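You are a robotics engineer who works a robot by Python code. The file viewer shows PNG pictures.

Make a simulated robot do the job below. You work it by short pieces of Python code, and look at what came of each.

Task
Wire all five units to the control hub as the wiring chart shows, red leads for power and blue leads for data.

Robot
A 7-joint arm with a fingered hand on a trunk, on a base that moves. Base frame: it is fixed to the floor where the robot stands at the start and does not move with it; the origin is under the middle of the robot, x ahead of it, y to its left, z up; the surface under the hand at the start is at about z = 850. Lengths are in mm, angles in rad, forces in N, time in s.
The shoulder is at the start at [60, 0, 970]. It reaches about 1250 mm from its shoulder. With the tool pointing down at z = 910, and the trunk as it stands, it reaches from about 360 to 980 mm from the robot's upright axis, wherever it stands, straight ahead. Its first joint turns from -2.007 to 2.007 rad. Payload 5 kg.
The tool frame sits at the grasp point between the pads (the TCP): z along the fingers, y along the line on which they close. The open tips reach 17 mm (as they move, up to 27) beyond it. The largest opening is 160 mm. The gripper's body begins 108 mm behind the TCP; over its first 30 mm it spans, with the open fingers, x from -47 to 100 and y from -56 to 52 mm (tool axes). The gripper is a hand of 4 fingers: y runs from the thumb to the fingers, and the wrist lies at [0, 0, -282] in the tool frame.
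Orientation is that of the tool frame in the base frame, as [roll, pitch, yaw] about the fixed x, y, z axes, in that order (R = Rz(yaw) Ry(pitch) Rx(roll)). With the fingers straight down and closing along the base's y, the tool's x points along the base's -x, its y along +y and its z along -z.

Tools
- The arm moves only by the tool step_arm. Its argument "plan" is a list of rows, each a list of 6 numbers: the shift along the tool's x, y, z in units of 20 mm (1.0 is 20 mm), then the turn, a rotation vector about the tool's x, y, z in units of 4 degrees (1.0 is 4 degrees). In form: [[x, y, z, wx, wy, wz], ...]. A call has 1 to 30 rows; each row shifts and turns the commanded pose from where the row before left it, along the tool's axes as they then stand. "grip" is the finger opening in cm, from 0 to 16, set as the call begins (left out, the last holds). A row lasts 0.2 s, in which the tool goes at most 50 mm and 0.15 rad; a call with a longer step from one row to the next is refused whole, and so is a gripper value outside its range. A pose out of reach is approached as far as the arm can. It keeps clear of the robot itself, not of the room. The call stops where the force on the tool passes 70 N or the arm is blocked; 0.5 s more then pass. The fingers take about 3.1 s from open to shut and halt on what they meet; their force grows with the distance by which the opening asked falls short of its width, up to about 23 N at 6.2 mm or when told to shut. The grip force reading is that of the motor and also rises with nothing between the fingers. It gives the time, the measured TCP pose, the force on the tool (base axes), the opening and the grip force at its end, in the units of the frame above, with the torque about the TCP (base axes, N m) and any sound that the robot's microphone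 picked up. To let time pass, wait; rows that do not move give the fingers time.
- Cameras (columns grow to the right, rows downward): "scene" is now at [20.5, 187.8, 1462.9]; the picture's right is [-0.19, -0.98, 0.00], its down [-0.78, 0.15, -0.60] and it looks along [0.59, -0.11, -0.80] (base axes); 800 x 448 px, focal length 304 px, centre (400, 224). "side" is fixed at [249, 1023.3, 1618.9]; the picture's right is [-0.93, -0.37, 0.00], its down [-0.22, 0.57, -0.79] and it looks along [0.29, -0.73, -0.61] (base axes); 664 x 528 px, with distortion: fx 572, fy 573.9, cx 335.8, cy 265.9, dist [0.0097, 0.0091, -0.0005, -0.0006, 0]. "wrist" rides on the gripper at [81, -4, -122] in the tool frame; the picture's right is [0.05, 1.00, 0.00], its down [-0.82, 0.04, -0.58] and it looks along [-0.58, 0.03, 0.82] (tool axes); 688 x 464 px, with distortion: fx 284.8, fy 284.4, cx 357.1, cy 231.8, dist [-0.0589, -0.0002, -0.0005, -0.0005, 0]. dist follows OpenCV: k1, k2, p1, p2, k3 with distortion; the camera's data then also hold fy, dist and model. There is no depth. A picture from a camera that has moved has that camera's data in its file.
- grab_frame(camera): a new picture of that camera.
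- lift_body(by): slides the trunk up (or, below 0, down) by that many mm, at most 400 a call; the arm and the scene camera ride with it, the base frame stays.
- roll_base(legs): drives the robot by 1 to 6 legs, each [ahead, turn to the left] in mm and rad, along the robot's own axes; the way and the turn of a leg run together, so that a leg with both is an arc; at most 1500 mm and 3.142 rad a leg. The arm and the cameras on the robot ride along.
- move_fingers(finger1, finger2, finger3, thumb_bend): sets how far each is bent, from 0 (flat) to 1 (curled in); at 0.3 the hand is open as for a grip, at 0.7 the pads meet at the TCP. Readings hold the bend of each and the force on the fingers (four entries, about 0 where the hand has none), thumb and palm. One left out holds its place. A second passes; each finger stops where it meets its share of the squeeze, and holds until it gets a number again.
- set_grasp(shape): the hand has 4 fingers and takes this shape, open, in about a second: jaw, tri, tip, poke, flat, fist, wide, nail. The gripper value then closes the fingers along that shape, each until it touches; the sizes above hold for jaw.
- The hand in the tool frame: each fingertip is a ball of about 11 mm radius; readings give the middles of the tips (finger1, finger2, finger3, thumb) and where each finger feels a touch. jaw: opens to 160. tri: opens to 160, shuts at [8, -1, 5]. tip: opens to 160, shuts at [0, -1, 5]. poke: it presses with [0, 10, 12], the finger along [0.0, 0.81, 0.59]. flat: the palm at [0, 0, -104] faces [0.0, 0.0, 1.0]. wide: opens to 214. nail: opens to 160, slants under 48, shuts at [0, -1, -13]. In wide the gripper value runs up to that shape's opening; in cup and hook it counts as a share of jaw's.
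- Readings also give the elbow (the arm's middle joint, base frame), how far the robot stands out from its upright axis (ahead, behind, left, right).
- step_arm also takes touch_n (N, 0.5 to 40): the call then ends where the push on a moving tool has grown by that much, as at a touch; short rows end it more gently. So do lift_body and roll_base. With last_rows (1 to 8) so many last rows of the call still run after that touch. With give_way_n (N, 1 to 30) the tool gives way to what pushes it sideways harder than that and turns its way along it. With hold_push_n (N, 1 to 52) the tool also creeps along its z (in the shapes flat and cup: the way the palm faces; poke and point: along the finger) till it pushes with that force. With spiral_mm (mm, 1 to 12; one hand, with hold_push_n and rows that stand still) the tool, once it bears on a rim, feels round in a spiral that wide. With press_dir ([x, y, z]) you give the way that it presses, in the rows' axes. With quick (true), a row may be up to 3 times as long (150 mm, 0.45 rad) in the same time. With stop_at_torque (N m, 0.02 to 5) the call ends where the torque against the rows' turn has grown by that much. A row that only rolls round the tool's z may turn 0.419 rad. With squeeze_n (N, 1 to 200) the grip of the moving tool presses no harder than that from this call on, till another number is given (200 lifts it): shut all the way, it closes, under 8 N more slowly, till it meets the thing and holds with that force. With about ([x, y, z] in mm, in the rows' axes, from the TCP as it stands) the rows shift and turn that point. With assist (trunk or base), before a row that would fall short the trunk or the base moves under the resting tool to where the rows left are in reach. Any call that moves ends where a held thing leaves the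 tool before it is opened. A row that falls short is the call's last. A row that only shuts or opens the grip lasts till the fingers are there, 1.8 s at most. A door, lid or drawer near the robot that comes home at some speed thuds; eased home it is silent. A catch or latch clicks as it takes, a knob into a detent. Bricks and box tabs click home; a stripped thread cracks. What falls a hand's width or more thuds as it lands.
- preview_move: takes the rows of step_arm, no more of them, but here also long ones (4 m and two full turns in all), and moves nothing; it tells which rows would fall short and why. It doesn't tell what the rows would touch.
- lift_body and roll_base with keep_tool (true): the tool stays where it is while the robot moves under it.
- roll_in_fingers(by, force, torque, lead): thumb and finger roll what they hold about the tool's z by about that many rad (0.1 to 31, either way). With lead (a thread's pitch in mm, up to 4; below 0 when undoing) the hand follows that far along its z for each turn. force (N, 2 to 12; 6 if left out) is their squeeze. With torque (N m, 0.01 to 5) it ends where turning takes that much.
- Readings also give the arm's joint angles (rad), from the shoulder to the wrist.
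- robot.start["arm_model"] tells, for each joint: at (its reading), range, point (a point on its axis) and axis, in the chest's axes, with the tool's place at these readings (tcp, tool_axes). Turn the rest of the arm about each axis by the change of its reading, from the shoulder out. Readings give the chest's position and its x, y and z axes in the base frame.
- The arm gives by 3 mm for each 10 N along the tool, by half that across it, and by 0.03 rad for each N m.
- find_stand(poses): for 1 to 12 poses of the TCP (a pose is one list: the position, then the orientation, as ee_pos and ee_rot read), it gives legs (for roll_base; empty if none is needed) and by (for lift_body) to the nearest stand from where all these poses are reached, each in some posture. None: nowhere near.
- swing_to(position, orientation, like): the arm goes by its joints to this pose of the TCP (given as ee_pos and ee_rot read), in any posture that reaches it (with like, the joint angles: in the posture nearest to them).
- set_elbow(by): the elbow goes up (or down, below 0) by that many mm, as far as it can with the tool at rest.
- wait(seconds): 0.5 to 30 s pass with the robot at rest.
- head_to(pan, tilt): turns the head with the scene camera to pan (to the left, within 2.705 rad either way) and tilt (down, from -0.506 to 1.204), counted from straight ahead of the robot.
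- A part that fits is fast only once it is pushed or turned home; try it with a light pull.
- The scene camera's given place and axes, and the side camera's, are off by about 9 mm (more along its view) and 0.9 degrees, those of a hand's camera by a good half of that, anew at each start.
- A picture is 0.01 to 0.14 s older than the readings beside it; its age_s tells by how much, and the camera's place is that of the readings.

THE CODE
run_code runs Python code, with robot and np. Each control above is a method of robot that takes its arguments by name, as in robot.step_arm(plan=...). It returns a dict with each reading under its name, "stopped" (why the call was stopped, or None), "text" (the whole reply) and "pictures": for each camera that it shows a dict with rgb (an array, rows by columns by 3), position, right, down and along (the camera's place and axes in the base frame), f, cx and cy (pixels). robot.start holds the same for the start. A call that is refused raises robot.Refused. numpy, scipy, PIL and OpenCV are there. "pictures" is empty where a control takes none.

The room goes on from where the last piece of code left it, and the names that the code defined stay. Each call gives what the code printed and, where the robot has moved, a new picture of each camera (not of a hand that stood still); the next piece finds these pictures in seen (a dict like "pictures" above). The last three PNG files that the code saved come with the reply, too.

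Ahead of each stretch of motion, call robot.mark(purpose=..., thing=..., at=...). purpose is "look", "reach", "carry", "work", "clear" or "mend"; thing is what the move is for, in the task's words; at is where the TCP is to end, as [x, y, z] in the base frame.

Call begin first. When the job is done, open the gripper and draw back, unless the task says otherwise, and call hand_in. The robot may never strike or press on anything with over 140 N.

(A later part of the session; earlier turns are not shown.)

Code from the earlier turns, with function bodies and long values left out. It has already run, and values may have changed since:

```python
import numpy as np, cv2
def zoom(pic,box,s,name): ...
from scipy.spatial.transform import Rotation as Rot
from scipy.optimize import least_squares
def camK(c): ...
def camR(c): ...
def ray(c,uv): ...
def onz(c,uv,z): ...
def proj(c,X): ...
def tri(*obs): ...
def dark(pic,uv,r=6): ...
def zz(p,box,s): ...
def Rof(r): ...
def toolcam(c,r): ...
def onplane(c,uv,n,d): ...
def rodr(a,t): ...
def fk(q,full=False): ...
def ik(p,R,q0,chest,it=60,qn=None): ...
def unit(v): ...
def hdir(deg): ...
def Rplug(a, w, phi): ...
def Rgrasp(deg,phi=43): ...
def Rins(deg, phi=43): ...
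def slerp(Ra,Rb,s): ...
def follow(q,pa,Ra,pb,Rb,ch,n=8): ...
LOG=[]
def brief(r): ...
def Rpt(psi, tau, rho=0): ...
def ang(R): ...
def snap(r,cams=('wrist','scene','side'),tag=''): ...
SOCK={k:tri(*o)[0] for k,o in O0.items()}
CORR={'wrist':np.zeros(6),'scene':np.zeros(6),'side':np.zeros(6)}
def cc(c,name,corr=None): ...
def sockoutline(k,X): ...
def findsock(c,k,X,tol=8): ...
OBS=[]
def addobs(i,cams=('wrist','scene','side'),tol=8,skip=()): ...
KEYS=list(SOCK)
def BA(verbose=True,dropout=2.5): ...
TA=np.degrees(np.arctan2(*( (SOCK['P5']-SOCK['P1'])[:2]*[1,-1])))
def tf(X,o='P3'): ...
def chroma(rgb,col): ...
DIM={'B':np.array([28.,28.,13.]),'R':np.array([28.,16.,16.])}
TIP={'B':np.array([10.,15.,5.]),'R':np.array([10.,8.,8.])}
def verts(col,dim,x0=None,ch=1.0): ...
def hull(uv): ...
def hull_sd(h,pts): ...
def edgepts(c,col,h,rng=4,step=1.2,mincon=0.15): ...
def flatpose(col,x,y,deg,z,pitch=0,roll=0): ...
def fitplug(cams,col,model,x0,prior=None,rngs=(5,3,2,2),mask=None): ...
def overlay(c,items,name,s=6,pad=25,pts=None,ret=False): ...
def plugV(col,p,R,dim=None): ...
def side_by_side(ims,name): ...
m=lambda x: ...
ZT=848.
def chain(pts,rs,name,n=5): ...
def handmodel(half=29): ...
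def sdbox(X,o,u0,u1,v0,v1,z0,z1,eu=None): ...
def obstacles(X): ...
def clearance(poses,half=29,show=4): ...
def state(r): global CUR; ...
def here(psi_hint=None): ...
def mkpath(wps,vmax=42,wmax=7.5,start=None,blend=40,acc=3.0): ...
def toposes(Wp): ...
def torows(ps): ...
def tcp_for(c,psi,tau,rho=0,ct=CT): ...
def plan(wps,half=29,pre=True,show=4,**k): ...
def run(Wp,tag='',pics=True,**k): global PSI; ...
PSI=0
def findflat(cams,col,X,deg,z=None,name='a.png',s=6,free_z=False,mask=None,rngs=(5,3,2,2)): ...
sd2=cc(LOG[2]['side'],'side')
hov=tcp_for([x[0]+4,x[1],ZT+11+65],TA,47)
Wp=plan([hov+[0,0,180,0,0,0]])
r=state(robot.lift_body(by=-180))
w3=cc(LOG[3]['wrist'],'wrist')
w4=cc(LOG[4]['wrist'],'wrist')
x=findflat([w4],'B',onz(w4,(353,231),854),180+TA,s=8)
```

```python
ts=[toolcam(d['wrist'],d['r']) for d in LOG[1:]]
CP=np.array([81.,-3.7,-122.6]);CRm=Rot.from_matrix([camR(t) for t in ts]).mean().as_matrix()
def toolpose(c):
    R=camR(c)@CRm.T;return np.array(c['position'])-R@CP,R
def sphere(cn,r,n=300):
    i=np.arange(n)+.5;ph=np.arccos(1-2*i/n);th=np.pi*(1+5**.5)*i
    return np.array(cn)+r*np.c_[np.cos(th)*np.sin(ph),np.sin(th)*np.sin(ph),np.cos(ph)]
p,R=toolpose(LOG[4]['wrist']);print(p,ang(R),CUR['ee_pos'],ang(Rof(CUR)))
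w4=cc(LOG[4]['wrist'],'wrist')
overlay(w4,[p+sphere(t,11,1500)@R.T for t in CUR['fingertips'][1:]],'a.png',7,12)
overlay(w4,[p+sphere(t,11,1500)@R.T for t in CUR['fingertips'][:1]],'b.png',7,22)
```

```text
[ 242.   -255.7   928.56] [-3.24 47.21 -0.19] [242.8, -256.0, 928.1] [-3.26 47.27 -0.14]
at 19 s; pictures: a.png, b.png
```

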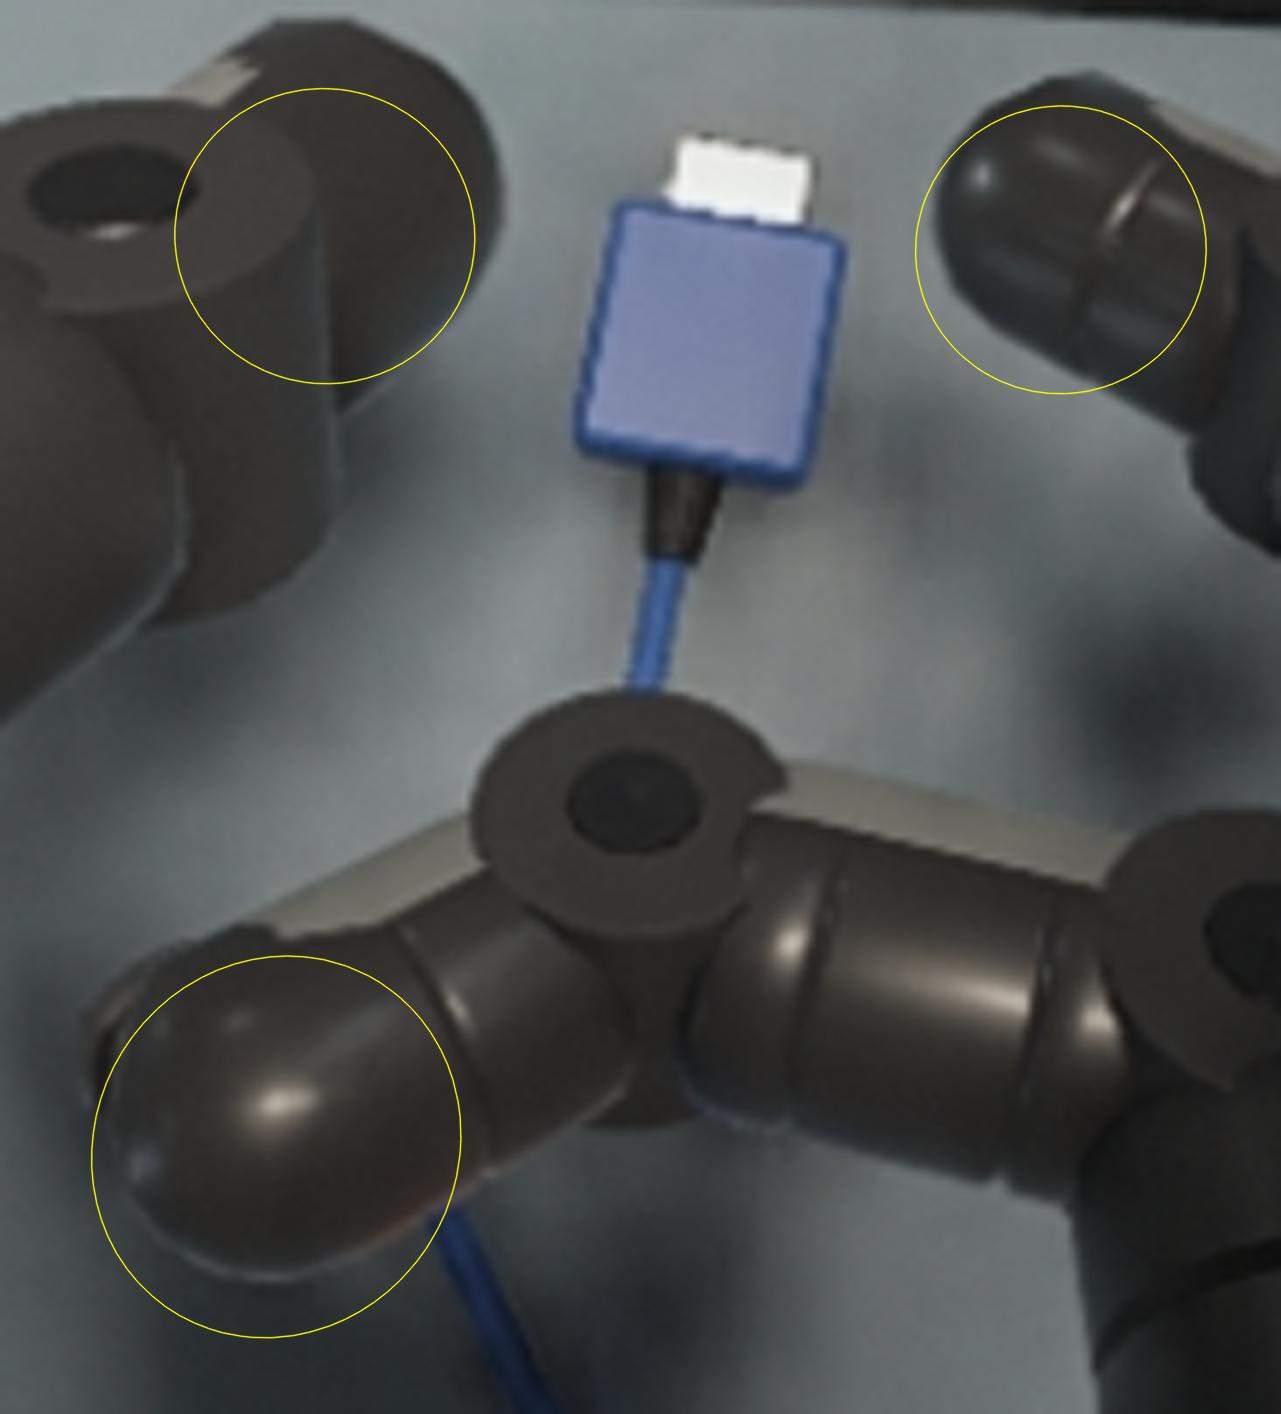

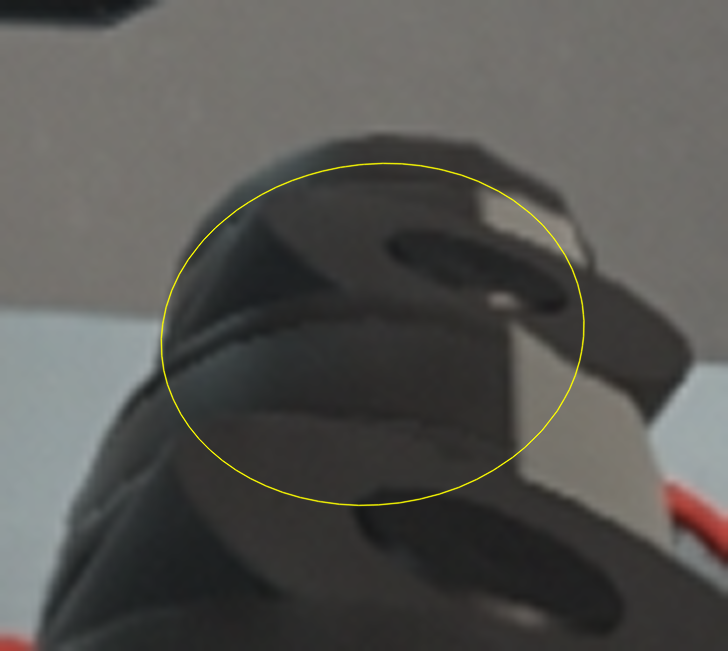

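```python
p4,R4=toolpose(LOG[4]['wrist'])
TIPX=np.array([p4+R4@np.array(t) for t in CUR['fingertips']])
TIPUV=proj(w4,TIPX)+np.array([[0.5,-4.5],[2.4,-5.4],[1.9,-8.0],[0.6,-6.0]])
def BA(verbose=True):
    views=sorted({(o[0],o[1]) for o in OBS})
    G={v:[o for o in OBS if (o[0],o[1])==v] for v in views}
    def unpack(x):
        co={n:x[6*j:6*j+6] for j,n in enumerate(('wrist','scene','side'))}
        xy=x[18:58].reshape(20,2);zh,zu=x[58:60]
        X={k:np.r_[xy[j],zh if k[0] in'PD' else zu] for j,k in enumerate(KEYS)}
        return co,X,x[60:].reshape(-1,6)
    def res(x,split=False):
        co,X,dv=unpack(x);out=[];per={}
        for j,(i,n) in enumerate(views):
            os=G[(i,n)];c=cc(LOG[i][n],n,co[n]+dv[j])
            e=(proj(c,[X[o[2]] for o in os]).reshape(-1,2)-np.array([o[3] for o in os]));per[(i,n)]=(os,e);out.append(e.ravel()/0.2)
            out.append(dv[j]/(np.array([.4,.4,.4,1,1,1]) if n!='side' else .01))
        et=(proj(cc(LOG[4]['wrist'],'wrist',co['wrist']),TIPX)-TIPUV)
        out+= [et.ravel()/1.0,co['wrist']/[3,3,3,6,6,6],co['scene']/[5,5,7,10,10,10],co['side']/[5,5,7,10,10,10]]
        return (per,et) if split else np.concatenate(out)
    x0=np.r_[CORR['wrist'],CORR['scene'],CORR['side'],np.array([SOCK[k][:2] for k in KEYS]).ravel(),SOCK['P3'][2],SOCK['pP'][2],np.zeros(6*len(views))]
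    s=least_squares(res,x0,loss='soft_l1',f_scale=2,max_nfev=25)
    co,X,dv=unpack(s.x);CORR.update(co);SOCK.update(X)
    cov=np.linalg.pinv(s.jac.T@s.jac);sd=np.sqrt(np.diag(cov));per,et=res(s.x,True)
    for j,(v,(os,e)) in enumerate(per.items()):
        if verbose and (v[1]=='wrist' or verbose>1): print(v,len(os),'rms %.2f'%np.sqrt((e**2).mean()),dv[j],[(o[2],np.round(q,1).tolist()) for o,q in zip(os,e) if np.abs(q).max()>1])
    print('corr',CORR,'sd',sd[:6],sd[18:20],sd[58:60],'tips',et.ravel(),'P3',SOCK['P3'],'lD',SOCK['lD'])
BA()
w3=cc(LOG[3]['wrist'],'wrist');w4=cc(LOG[4]['wrist'],'wrist')
# blue plug size from both near plugs
def m2(x): return (*flatpose('B',*x[:4]),x[4:7])
x,E,e=fitplug([w4,w3,cc(LOG[2]['side'],'side')],'B',m2,[231,-254,169,854,27,26,12],prior=[99,99,99,99,9,9,.5]);print(x,e)
X=onz(w4,(89,233),854)
x2,E,e=fitplug([w4,cc(LOG[2]['side'],'side')],'B',m2,[X[0],X[1],177,854,x[4],x[5],12],prior=[99,99,99,99,.2,.2,5]);print(x2,e)
overlay(w4,plugV('B',*m2(x2)),'a.png',10,15,E[0])
```

```text
(0, 'wrist') 9 rms 0.06 [-0.14  0.05 -0.13 -0.08 -0.04 -0.07] []
(1, 'wrist') 8 rms 0.03 [-0.13  0.1  -0.08 -0.13 -0.16 -0.1 ] []
(2, 'wrist') 13 rms 0.04 [ 0.3  -0.16  0.24  0.19  0.33  0.28] []
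corr {'wrist': array([-0.75,  3.18,  0.02, -5.21,  4.03, -9.83]), 'scene': array([ 1.06, -1.28,  0.06, -1.33, -2.9 , -3.08]), 'side': array([ 2.65, -2.89, -1.39, -7.18, -2.02,  0.16])} sd [0.42 0.56 0.49 3.42 2.01 2.03] [1.23 0.95] [1.15 1.22] tips [-0.05 -1.09 -1.04  0.08 -0.09  0.81  1.09  0.31] P3 [641.21 105.72 909.16] lD [481.73 -45.61 885.19]
[ 235.57 -255.35  169.28  858.9    26.47   25.83   11.73] 0.17425867240113302
[ 235.63 -458.93  174.29  861.07   26.62   25.73   10.35] 0.12113906956700338
at 19 s; pictures: a.png
```

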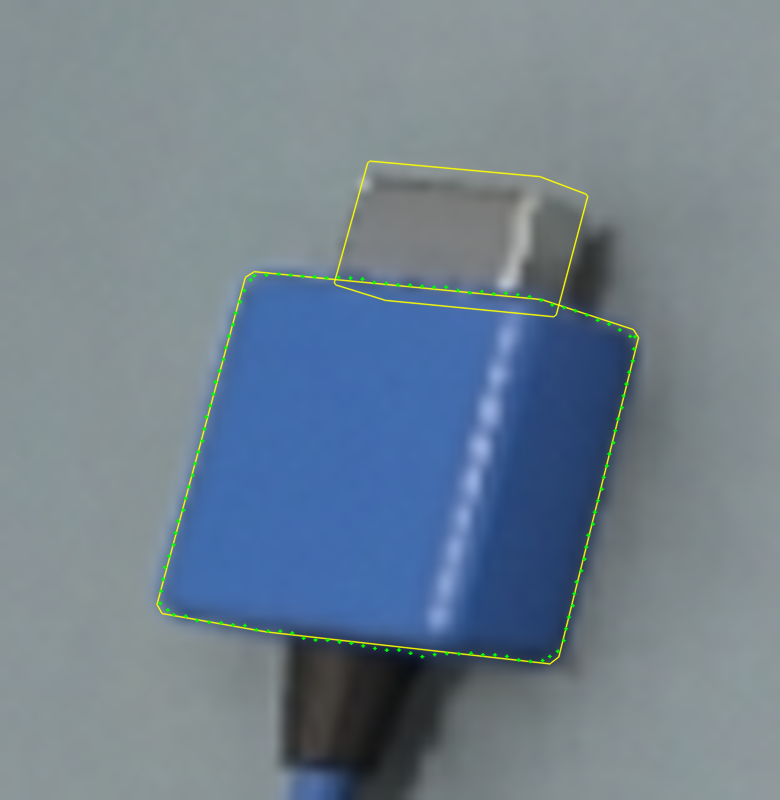

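```python
DIM['B']=np.array([26.4,25.9,12.]);TIP['B']=np.array([9.,14.6,5.]);CT=np.array([0,-1.5,4.8]);ZT=851.5
def state(r,pic=None):
    global CUR,POSE
    CUR=r;c=robot.grab_frame(camera='wrist')['pictures']['wrist'] if pic is None else pic
    POSE=toolpose(c);return r
def here(psi_hint=None):
    a=ang(POSE[1]);h=PSI if psi_hint is None else psi_hint
    a[0]+=360*np.round((h-a[0])/360);return np.r_[POSE[0],a]
state(CUR);print(here())
x=findflat([w4],'B',[235,-255],169,name=None)
def grasp_pose(col,x,back=6.5,tau=46,dz=0,psi_near=None):
    c=np.r_[x[:2],ZT+12+dz]-back*hdir(x[2]);psi=x[2]-180-2.0
    h=PSI if psi_near is None else psi_near
    psi+=360*np.round((h-psi)/360);return tcp_for(c,psi,tau)
G=grasp_pose('B',x);print(G)
robot.mark(purpose='reach',thing='blue lead',at=G[:3].round().tolist())
Wp=plan([G+[0,0,25,0,0,0],G+[0,0,6,0,0,0]],vmax=20,wmax=4,blend=10)
r=run(Wp,tag='near B3b')
w=cc(LOG[-1]['wrist'],'wrist');x=findflat([w],'B',x[:2],x[2],s=8);G=grasp_pose('B',x);print(G,here())
```

```text
[ 242.   -255.7   928.56   -3.24   47.21   -0.19]
plug [ 235.19 -255.35  169.35] err 0.12 [117]
[ 245.3  -256.36  866.97  -12.65   46.      0.  ]
clear: table/f2 6.3@6, table/thumb 7.7@6, table/f3 10.8@6, table/f1 41.8@6
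6 rows; every row is in reach
fingertips at the last pose, as now bent (base frame): [[263.0, -130.0, 906.0], [247.0, -229.0, 868.0], [297.0, -293.0, 887.0], [236.0, -283.0, 869.0]]
t 20.5 stop None pos [ 244.1 -256.7  871.5] psi/tau/roll [-12.4  46.    0.1] F [-0.2  0.2  0.4] open 144.7 gf 0.1
  bend [0.0, 0.62, 1.0, 0.62] ff [0.0, 0.0, 0.0, 0.0, 0.0, 0.0] tips [-0.1, 25.8, 6.1] [-0.5, -29.6, 3.4] q [ 0.43  0.27 -0.11  1.82 -0.22  1.82 -1.88]
  miss [-1.03 -0.18 -0.51  0.28 -0.01  0.05]
plug [ 235.5 -255.1  169.5] err 0.19 [157]
[ 245.62 -256.09  866.97  -12.5    46.      0.  ] [ 244.27 -256.54  872.46  -12.38   45.99    0.05]
at 21 s; pictures: scene, wrist, side, a.png
```

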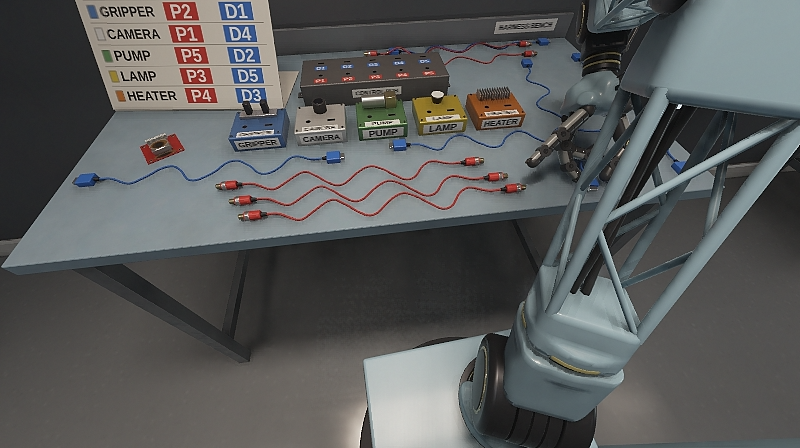

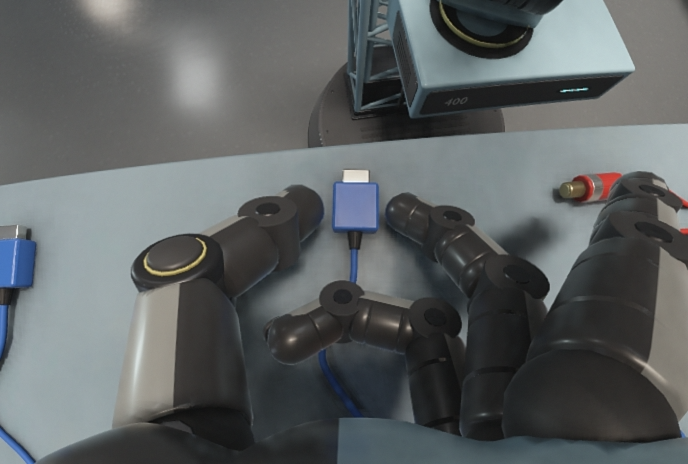

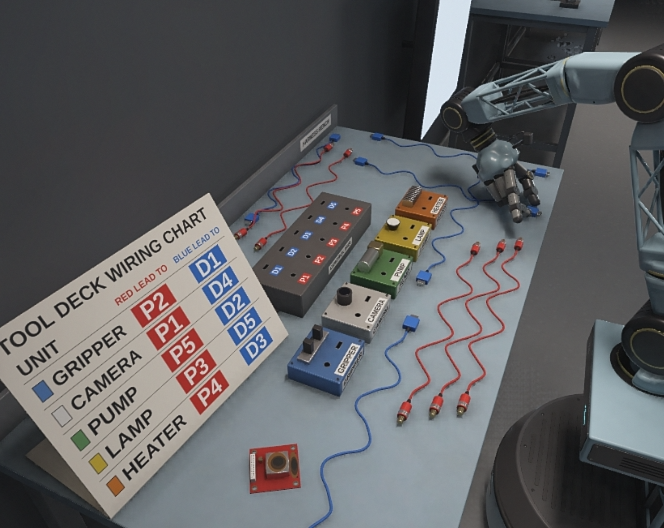

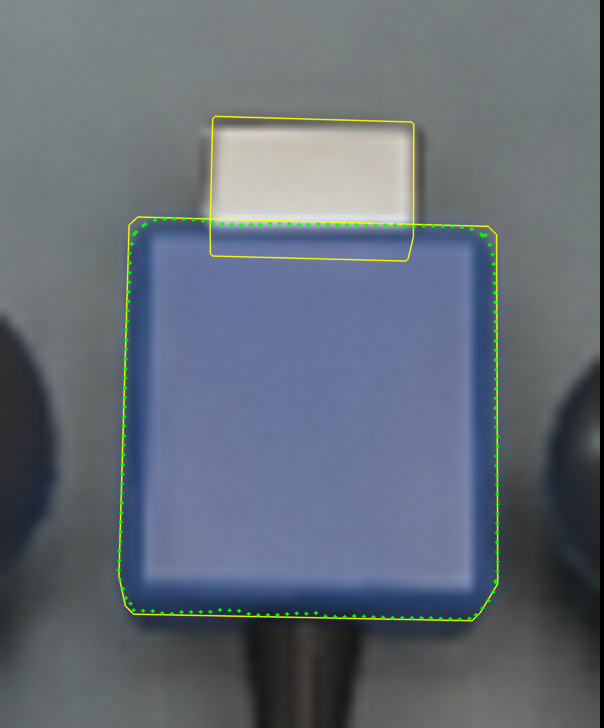

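```python
CT=np.array([0,-0.8,4.8]);G=grasp_pose('B',x)
h=here();Wp=np.array([h,(h+G)/2,G+[0,0,1,0,0,0]]+[G+[0,0,-k,0,0,0] for k in np.arange(0,7,1.)])
r=run(Wp,pics=False,touch_n=2.5);print(r['text']);print(here())
r=state(robot.wait(seconds=0.5));brief(r);print(here())
```

```text
t 21.7 stop stopped in row 4: the force on the tool changed by as much as was asked; the commanded pose now lies on the row's line, as far along as the tool got pos [ 245.5 -254.   868.1] psi/tau/roll [-12.4  46.    0.1] F [ 1.7 -0.6  0.5] open 144.1 gf 0.1
  bend [0.0, 0.62, 1.0, 0.62] ff [0.0, 0.0, 0.1, 0.0, 0.6, 0.1] tips [-0.1, 25.8, 6.1] [0.4, -27.4, 4.2] q [ 0.43  0.28 -0.11  1.82 -0.21  1.81 -1.87]
  miss [ 0.94  0.51  7.78  0.15 -0.03 -0.04]
time_s: 21.7
ee_pos: [245.5, -254.0, 868.1]
ee_rot: [3.14, -0.803, 2.927]
force: [1.7, -0.6, 0.5]
ft_torque: [0.02, 0.03, -0.01]
opening: 144.1
grasp_force: 0.1
shape: fingers
bend: [0.0, 0.62, 1.0, 0.62]
finger forces: [0.0, 0.0, 0.1, 0.0, 0.6, 0.1]
fingertips: [[30.1, 125.8, -16.0], [-0.1, 25.8, 6.1], [-29.9, -25.0, -52.9], [0.4, -27.4, 4.2]]
touch: [-, -, -, [-8.0, -32.5, 18.2]]
joint angles: [0.426, 0.276, -0.11, 1.822, -0.211, 1.812, -1.871]
elbow: [88.2, -78.8, 1259.1]
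joints allow a turn about the tool's z of: [6.283, -0.349]
trunk travel left (down, up): [-145.0, 845.0]
robot x, y, heading: [-132.7, 1.2, -0.004]
stands out: [645.0, 310.0, 350.0, 353.0]
chest position: [-133.7, -0.0, 789.1]
chest axes: [[1.0, -0.0051, 0.0], [0.0051, 1.0, 0.0], [0.0, 0.0, 1.0]]
head pan, tilt: [-0.19, 0.925]
stopped in row 4: the force on the tool changed by as much as was asked; the commanded pose now lies on the row's line, as far along as the tool got
[ 246.56 -255.58  868.75  -12.35   45.97   -0.04]
t 22.2 stop None pos [ 245.5 -253.9  868.1] psi/tau/roll [-12.5  45.8   0.1] F [0.   0.12 0.74] open 144.5 gf 0.5
  bend [0.0, 0.62, 1.0, 0.62] ff [0.0, 0.0, 0.0, 0.0, 0.6, 0.0] tips [-0.1, 25.8, 6.1] [-0.3, -28.9, 3.9] q [ 0.43  0.28 -0.11  1.82 -0.21  1.81 -1.87]
[ 246.63 -255.5   868.74  -12.36   45.95   -0.01]
at 22 s; pictures: scene, wrist, side
```

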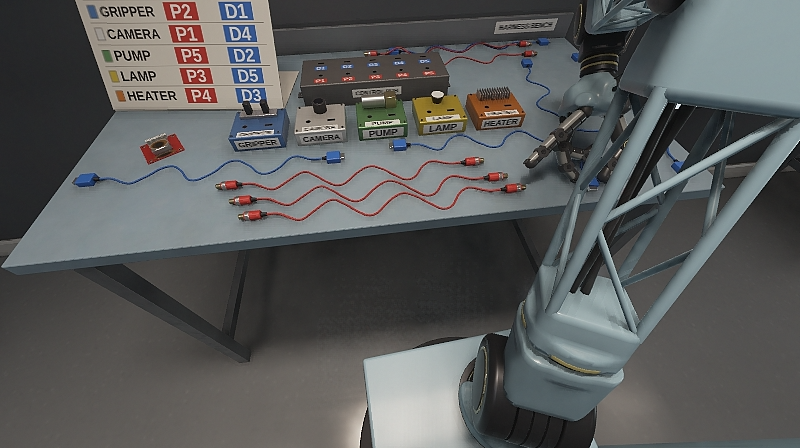

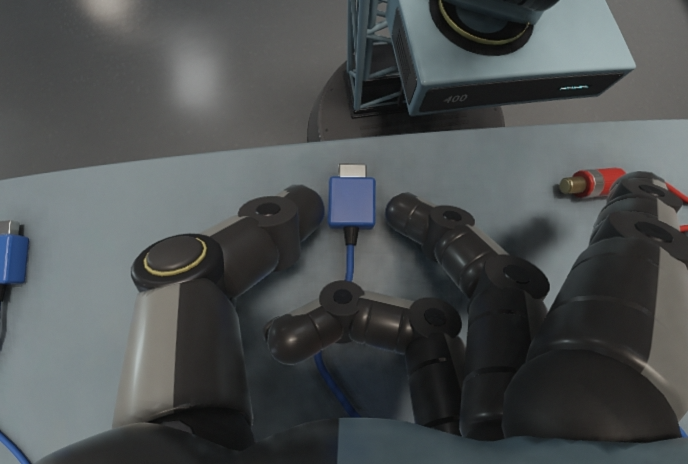

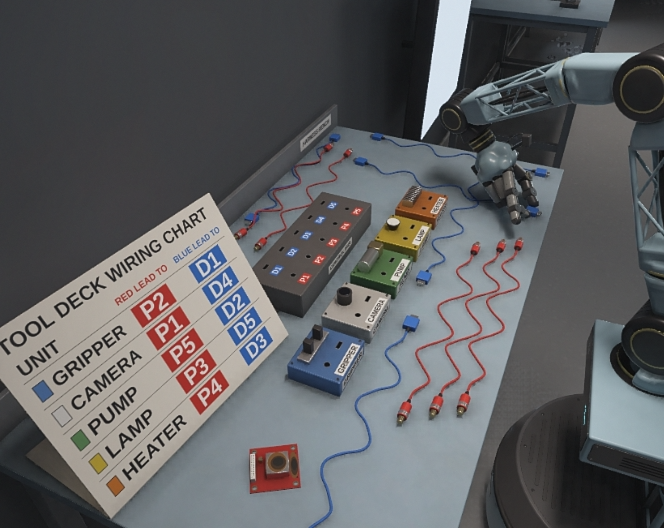

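```python
ZT=850.3
pre=snap(CUR,cams=('wrist',),tag='before pinch')
r=state(robot.move_fingers(finger2=0.72,thumb_bend=0.72));print(r['text'])
d=snap(r,tag='pinched')
side_by_side([cv2.resize(q['wrist']['rgb'][150:290,280:440],None,fx=5,fy=5,interpolation=cv2.INTER_CUBIC) for q in(pre,d)],'a.png')
```

```text
time_s: 23.1
ee_pos: [245.1, -256.0, 869.6]
ee_rot: [-3.141, -0.802, 2.925]
force: [0.4, -0.1, 4.2]
mean force: [0.27, -0.24, 2.21]
ft_torque: [-0.04, 0.04, -0.01]
opening: 138.9
grasp_force: 6.9
shape: fingers
bend: [0.0, 0.64, 1.0, 0.66]
finger forces: [0.0, 5.9, 0.0, 0.1, 8.2, 0.0]
fingertips: [[30.1, 125.8, -16.0], [-0.4, 20.7, 8.1], [-29.9, -25.0, -52.9], [0.0, -23.2, 5.8]]
touch: [-, [-0.8, 12.1, 8.1], -, [-3.9, -17.4, 11.3]]
joint angles: [0.426, 0.276, -0.11, 1.82, -0.213, 1.813, -1.871]
elbow: [86.3, -78.0, 1258.1]
trunk travel left (down, up): [-145.0, 845.0]
robot x, y, heading: [-132.7, 1.2, -0.004]
stands out: [645.0, 310.0, 350.0, 353.0]
chest position: [-133.7, 0.1, 789.2]
chest axes: [[1.0, -0.0051, 0.0], [0.0051, 1.0, 0.0], [0.0, 0.0, 1.0]]
head pan, tilt: [-0.19, 0.925]
at 23 s; pictures: scene, wrist, side, a.png
```

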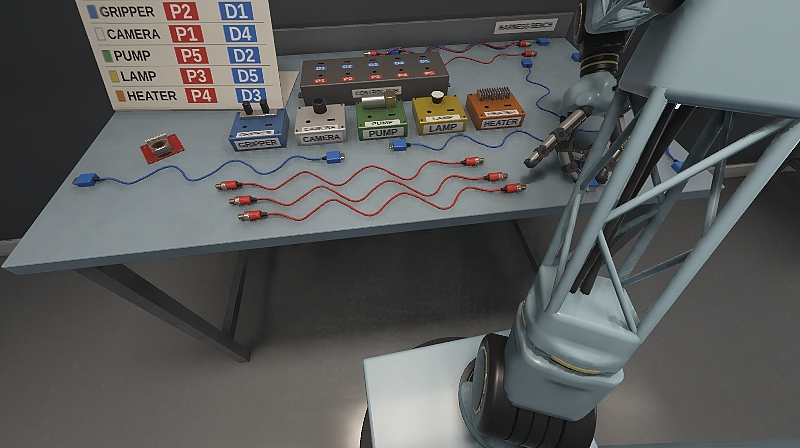

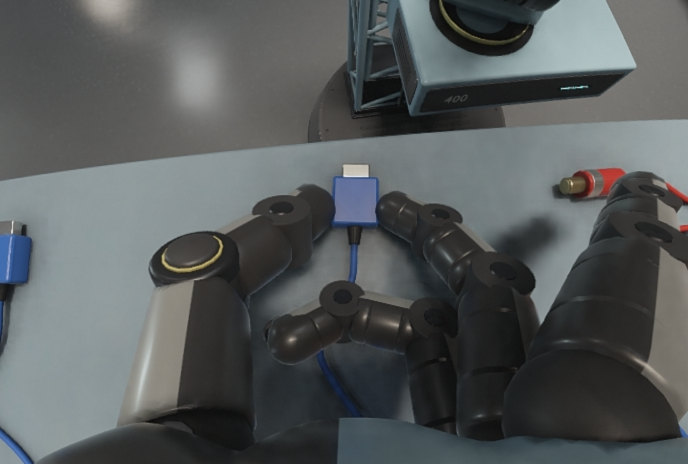

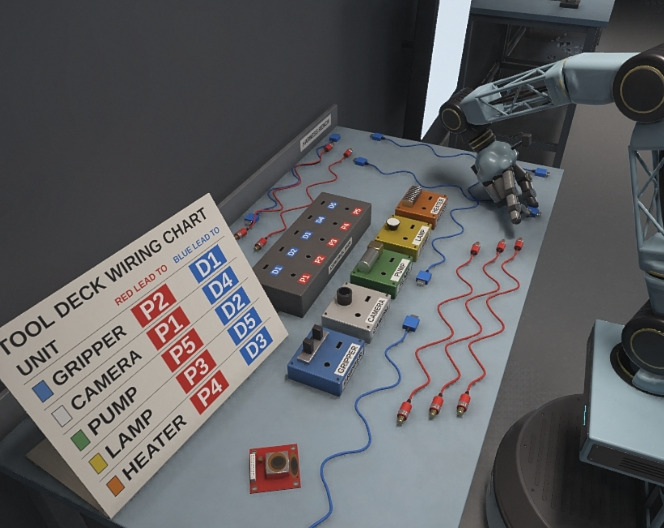

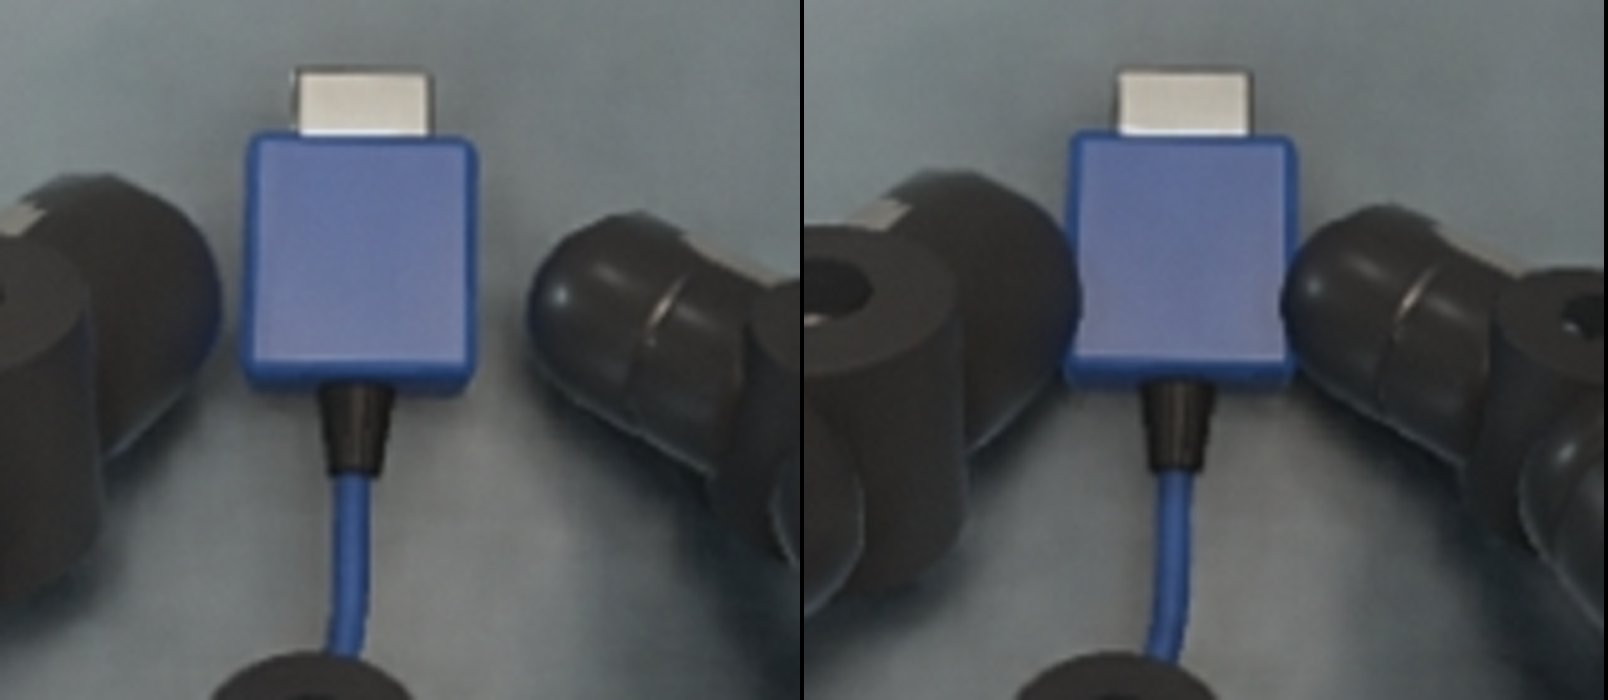

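```python
def fingermask(r):
    def m(c,e):
        if len(e)==0: return np.zeros(0,bool)
        p,R=toolpose(c['raw']);ok=np.ones(len(e),bool)
        for t,rad in((r['fingertips'][1],12.),(r['fingertips'][3],14.)):
            ok&=hull_sd(hull(proj(c,p+sphere(t,rad,200)@R.T)),e)>1
        return ok
    return m
def wcam(i=-1):
    c=cc(LOG[i]['wrist'],'wrist');c['raw']=LOG[i]['wrist'];return c
def inhand_flat(col,x,i=-1,name='a.png'):
    w=wcam(i);x=findflat([w],col,x[:2],x[2],s=7,mask=fingermask(LOG[i]['r']),name=name)
    p,R=toolpose(w['raw']);pp,Rp=flatpose(col,*x,ZT+DIM[col][2]/2)
    H=(R.T@(pp-p),R.T@Rp);print('in hand',H[0],'axis',H[1][:,0],'w',H[1][:,1]);return H
HELD=inhand_flat('B',x,name=None)
robot.mark(purpose='carry',thing='blue lead',at=[470,-46,915])
Wp=mkpath([here()+[0,0,35,0,0,0]],vmax=10)
r=run(Wp,tag='lifted');print(r['text'])
side_by_side([cv2.resize(q['wrist']['rgb'][150:290,280:440],None,fx=5,fy=5,interpolation=cv2.INTER_CUBIC) for q in LOG[-2:]],'a.png')
```

```text
plug [ 235.05 -253.75  171.45] err 0.35 [98]
in hand [-1.77 -0.6  17.31] axis [ 0.69 -0.07  0.72] w [-0.05 -1.   -0.05]
t 24.6 stop None pos [ 245.8 -254.8  902.9] psi/tau/roll [-12.4  45.8   0.2] F [-0.4 -0.4 -0.4] open 139.2 gf 5.5
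  bend [0.0, 0.65, 1.0, 0.66] ff [0.0, 5.8, 0.0, 0.0, 5.4, 0.0] tips [-0.4, 20.7, 8.1] [0.0, -23.2, 5.8] q [ 0.43  0.25 -0.11  1.78 -0.22  1.88 -1.89]
  miss [ 0.67  0.81 -0.36  0.04 -0.11  0.03]
time_s: 24.6
ee_pos: [245.8, -254.8, 902.9]
ee_rot: [3.136, -0.799, 2.929]
force: [-0.4, -0.4, -0.4]
ft_torque: [-0.03, -0.01, 0.0]
opening: 139.2
grasp_force: 5.5
shape: fingers
bend: [0.0, 0.65, 1.0, 0.66]
finger forces: [0.0, 5.8, 0.0, 0.0, 5.4, 0.0]
fingertips: [[30.1, 125.8, -16.0], [-0.4, 20.7, 8.1], [-29.9, -25.0, -52.9], [0.0, -23.2, 5.8]]
touch: [-, [-0.8, 13.0, 8.4], -, [-2.6, -13.2, 7.6]]
joint angles: [0.426, 0.25, -0.11, 1.777, -0.218, 1.88, -1.887]
elbow: [73.7, -73.7, 1263.2]
joints allow a turn about the tool's z of: [6.283, -0.349]
trunk travel left (down, up): [-145.0, 845.0]
robot x, y, heading: [-132.7, 1.2, -0.004]
stands out: [645.0, 310.0, 350.0, 353.0]
chest position: [-133.7, -0.0, 789.1]
chest axes: [[1.0, -0.0051, 0.0], [0.0051, 1.0, 0.0], [0.0, 0.0, 1.0]]
head pan, tilt: [-0.19, 0.925]
at 25 s; pictures: scene, wrist, side, a.png
```

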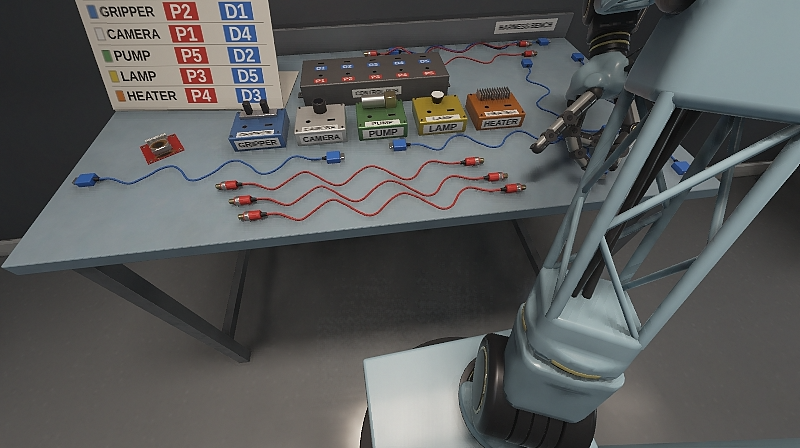

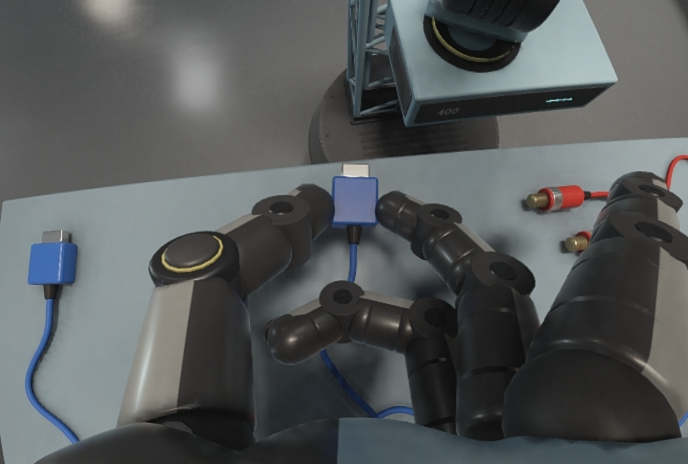

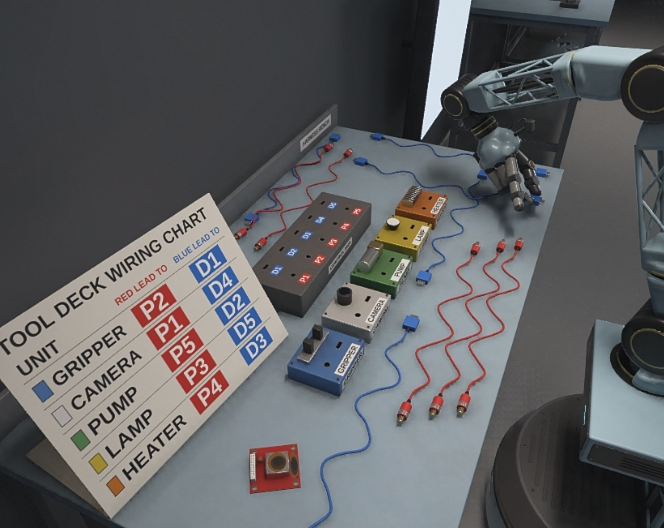

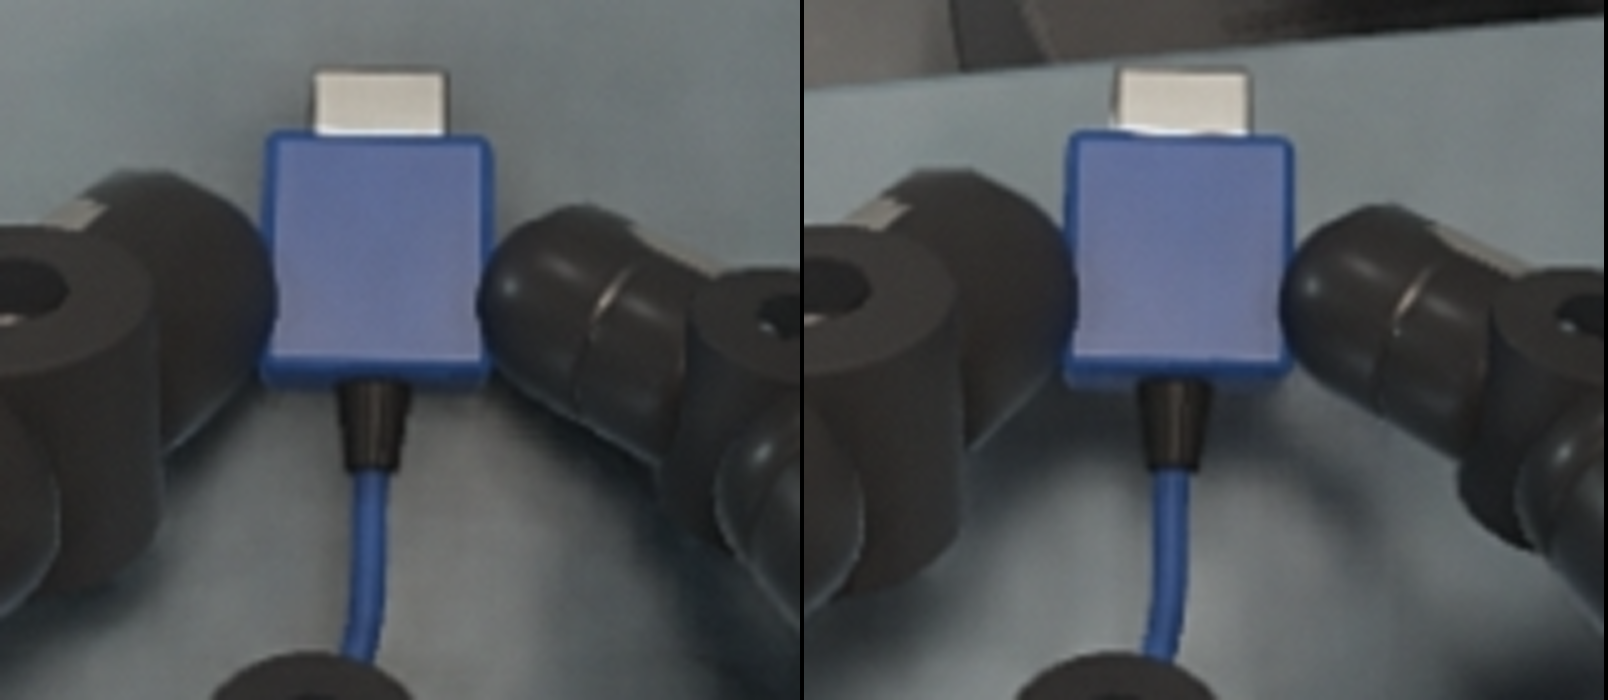

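```python
r=state(robot.move_fingers(finger2=0.9,thumb_bend=0.9));print(r['text'])
d=snap(r,cams=('wrist',),tag='firm')
def cmp(*idx,box=(280,150,440,290),s=5,name='a.png'):
    side_by_side([cv2.resize(LOG[i]['wrist']['rgb'][box[1]:box[3],box[0]:box[2]],None,fx=s,fy=s,interpolation=cv2.INTER_CUBIC) for i in idx],name)
cmp(-2,-1)
```

```text
time_s: 25.8
ee_pos: [245.7, -254.7, 902.8]
ee_rot: [3.136, -0.799, 2.929]
force: [-0.2, 0.7, 0.7]
mean force: [-0.03, -0.06, 0.12]
ft_torque: [0.01, 0.05, 0.01]
opening: 121.1
grasp_force: 0.0
shape: fingers
bend: [0.0, 0.69, 1.0, 0.77]
finger forces: [0.0, 0.1, 0.1, 0.1, 0.0, 0.0]
fingertips: [[30.1, 125.8, -16.0], [0.4, 13.0, 4.8], [-29.9, -25.0, -52.9], [-0.6, -5.5, -1.3]]
joint angles: [0.426, 0.251, -0.11, 1.777, -0.218, 1.88, -1.887]
elbow: [73.7, -73.7, 1263.2]
trunk travel left (down, up): [-145.0, 845.0]
robot x, y, heading: [-132.7, 1.2, -0.004]
stands out: [645.0, 310.0, 350.0, 353.0]
chest position: [-133.7, -0.0, 789.1]
chest axes: [[1.0, -0.0051, -0.0001], [0.0051, 1.0, 0.0], [0.0001, 0.0, 1.0]]
head pan, tilt: [-0.19, 0.925]
at 26 s; pictures: scene, wrist, side, a.png
```

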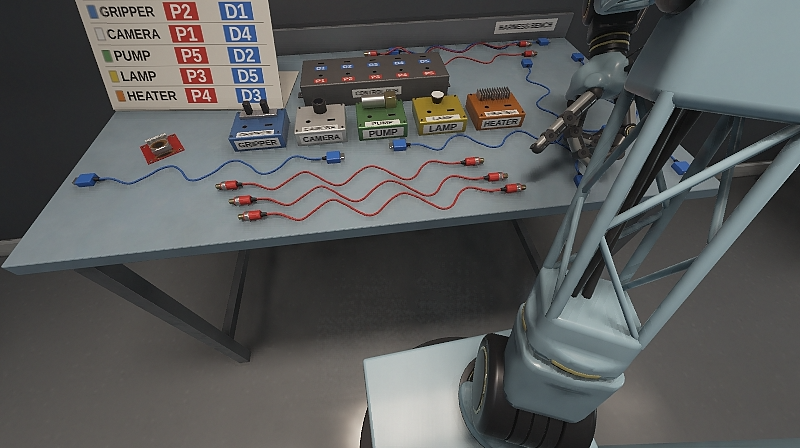

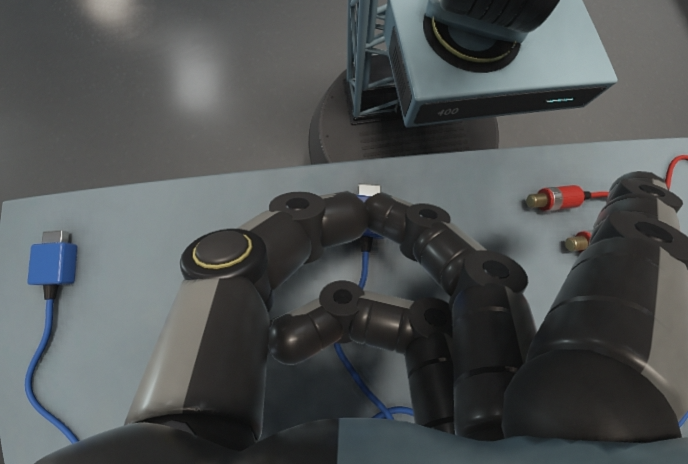

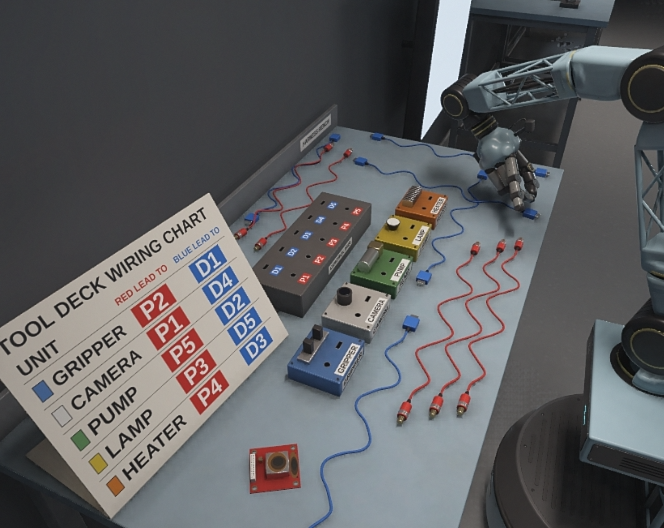

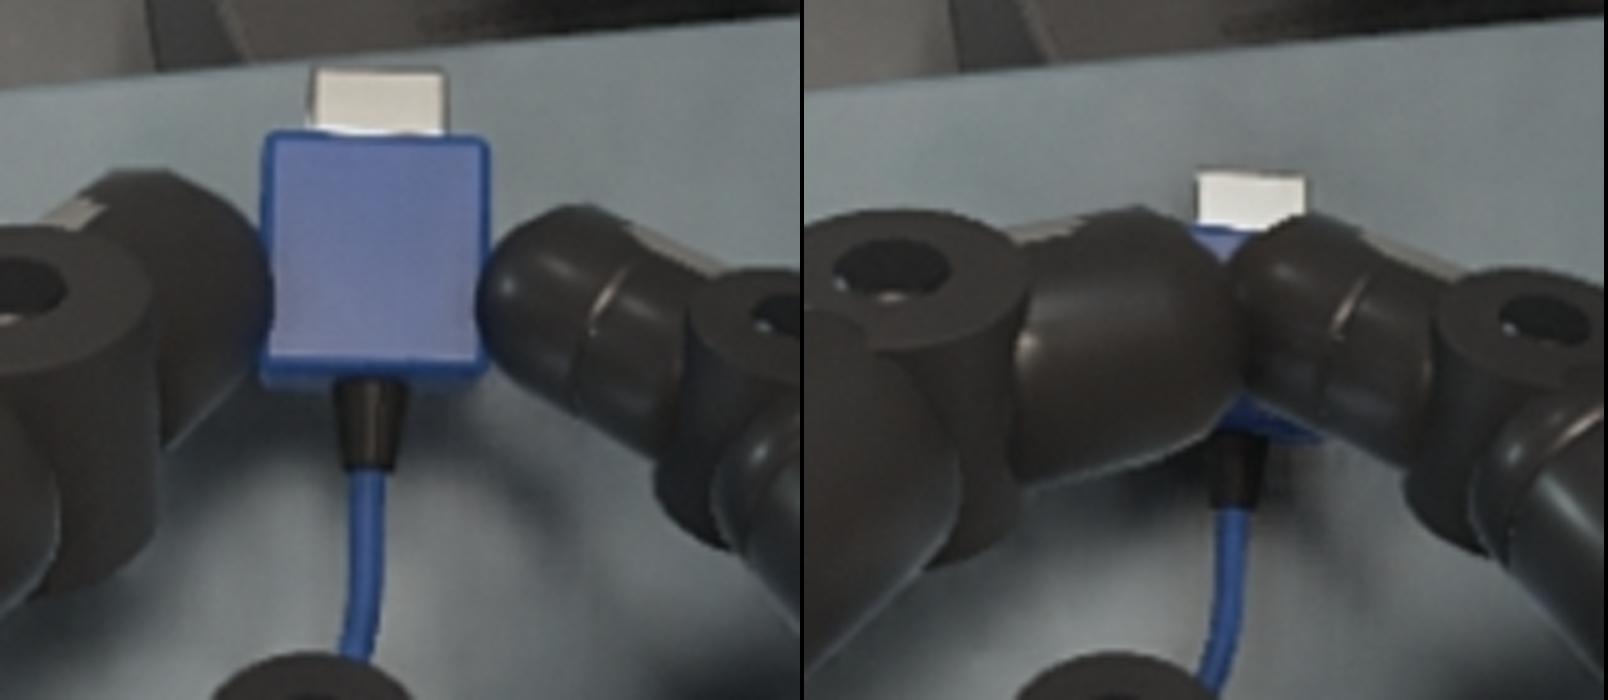

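```python
robot.mark(purpose='mend',thing='blue lead',at=[246,-246,868])
r=state(robot.set_grasp(shape='nail'));brief(r);print(r['fingertips'])
r=state(robot.step_arm(plan=[[0]*6]*2,grip=3.6));brief(r);print(r['fingertips'])
d=snap(r,tag='nail36')
```

```text
t 26.7 stop None pos [ 245.8 -254.7  902.8] psi/tau/roll [-12.5  45.8   0.3] F [-0.1 -0.4 -0.9] open 159.9 gf 0.0
  bend [0.01, 0.31, 0.05, 0.32] ff [0.1, 0.1, 0.0, 0.1, 0.0, 0.0] tips [0.8, 89.7, 7.1] [-0.5, -85.6, 7.7] q [ 0.43  0.25 -0.11  1.78 -0.22  1.88 -1.89]
[[30.0, 124.1, -15.3], [0.8, 89.7, 7.1], [-30.3, 121.2, -12.0], [-0.5, -85.6, 7.7]]
t 30.2 stop None pos [ 245.7 -254.7  902.8] psi/tau/roll [-12.4  45.8   0.2] F [ 0.05  0.07 -0.03] open 35.4 gf 0.0
  bend [0.01, 0.66, 0.06, 0.51] ff [0.1, 0.0, 0.0, 0.0, 0.0, 0.1] tips [-0.2, 28.1, -11.7] [-0.1, -31.1, -13.2] q [ 0.43  0.25 -0.11  1.78 -0.22  1.88 -1.89]
[[30.0, 124.1, -15.3], [-0.2, 28.1, -11.7], [-29.8, 118.1, -8.2], [-0.1, -31.1, -13.2]]
at 30 s; pictures: scene, wrist, side
```

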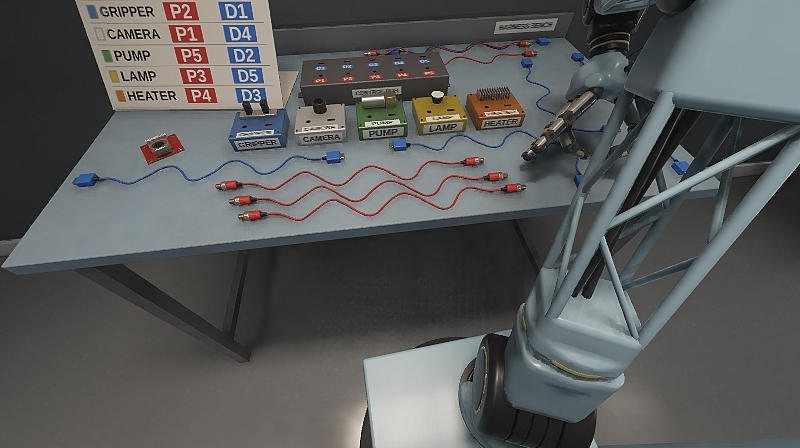

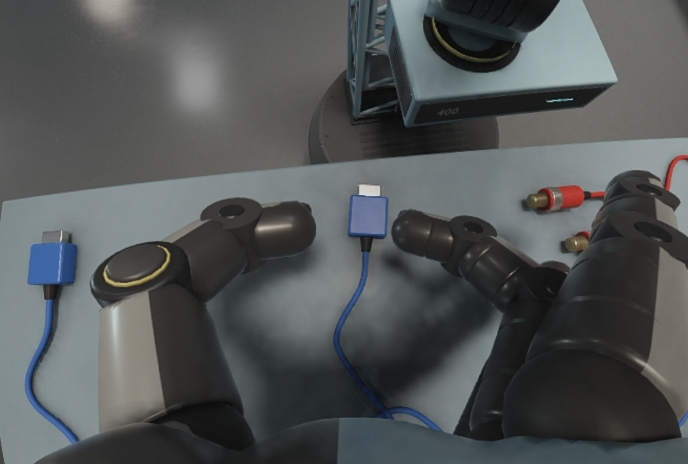

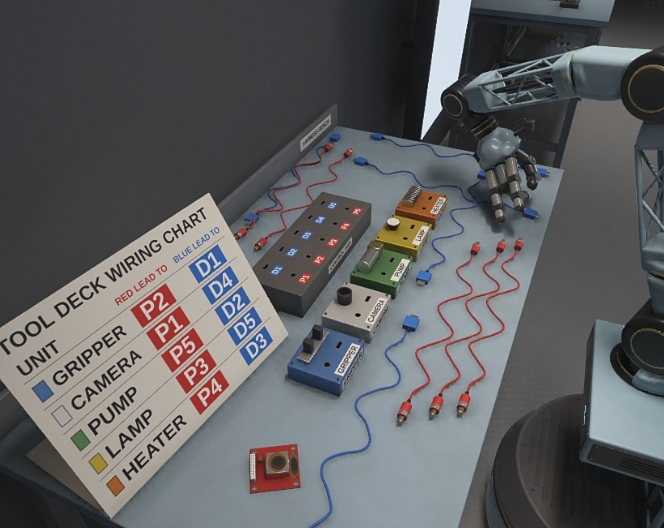

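```python
r=state(robot.set_grasp(shape='tip'));brief(r);print(r['fingertips'])
r=state(robot.step_arm(plan=[[0]*6]*2,grip=3.4));brief(r);print(r['fingertips'])
d=snap(r,tag='tip34')
w=wcam();x=findflat([w],'B',onz(w,(368,217),856),170,s=7)
```

```text
t 31.1 stop None pos [ 245.7 -254.7  902.8] psi/tau/roll [-12.4  45.8   0.2] F [-0.2 -0.6  0.2] open 158.8 gf 0.1
  bend [0.01, 0.32, 0.03, 0.31] ff [0.0, 0.0, 0.0, 0.0, 0.1, 0.1] tips [0.3, 86.4, 7.8] [0.2, -90.2, 5.3] q [ 0.43  0.25 -0.11  1.78 -0.22  1.88 -1.89]
[[30.0, 124.1, -15.3], [0.3, 86.4, 7.8], [-29.1, 121.2, -12.5], [0.2, -90.2, 5.3]]
t 34.5 stop None pos [ 245.7 -254.7  902.8] psi/tau/roll [-12.4  45.8   0.2] F [-0.12  0.03 -0.1 ] open 34.2 gf 0.0
  bend [0.04, 0.62, 0.02, 0.61] ff [0.1, 0.0, 0.0, 0.0, 0.0, 0.0] tips [-0.2, 27.2, 6.3] [0.0, -30.2, 4.0] q [ 0.43  0.25 -0.11  1.78 -0.22  1.88 -1.89]
[[29.5, 121.3, -11.5], [-0.2, 27.2, 6.3], [-29.1, 123.6, -15.3], [0.0, -30.2, 4.0]]
plug [ 237.36 -243.4   166.75] err 0.16 [130]
at 35 s; pictures: scene, wrist, side, a.png
```

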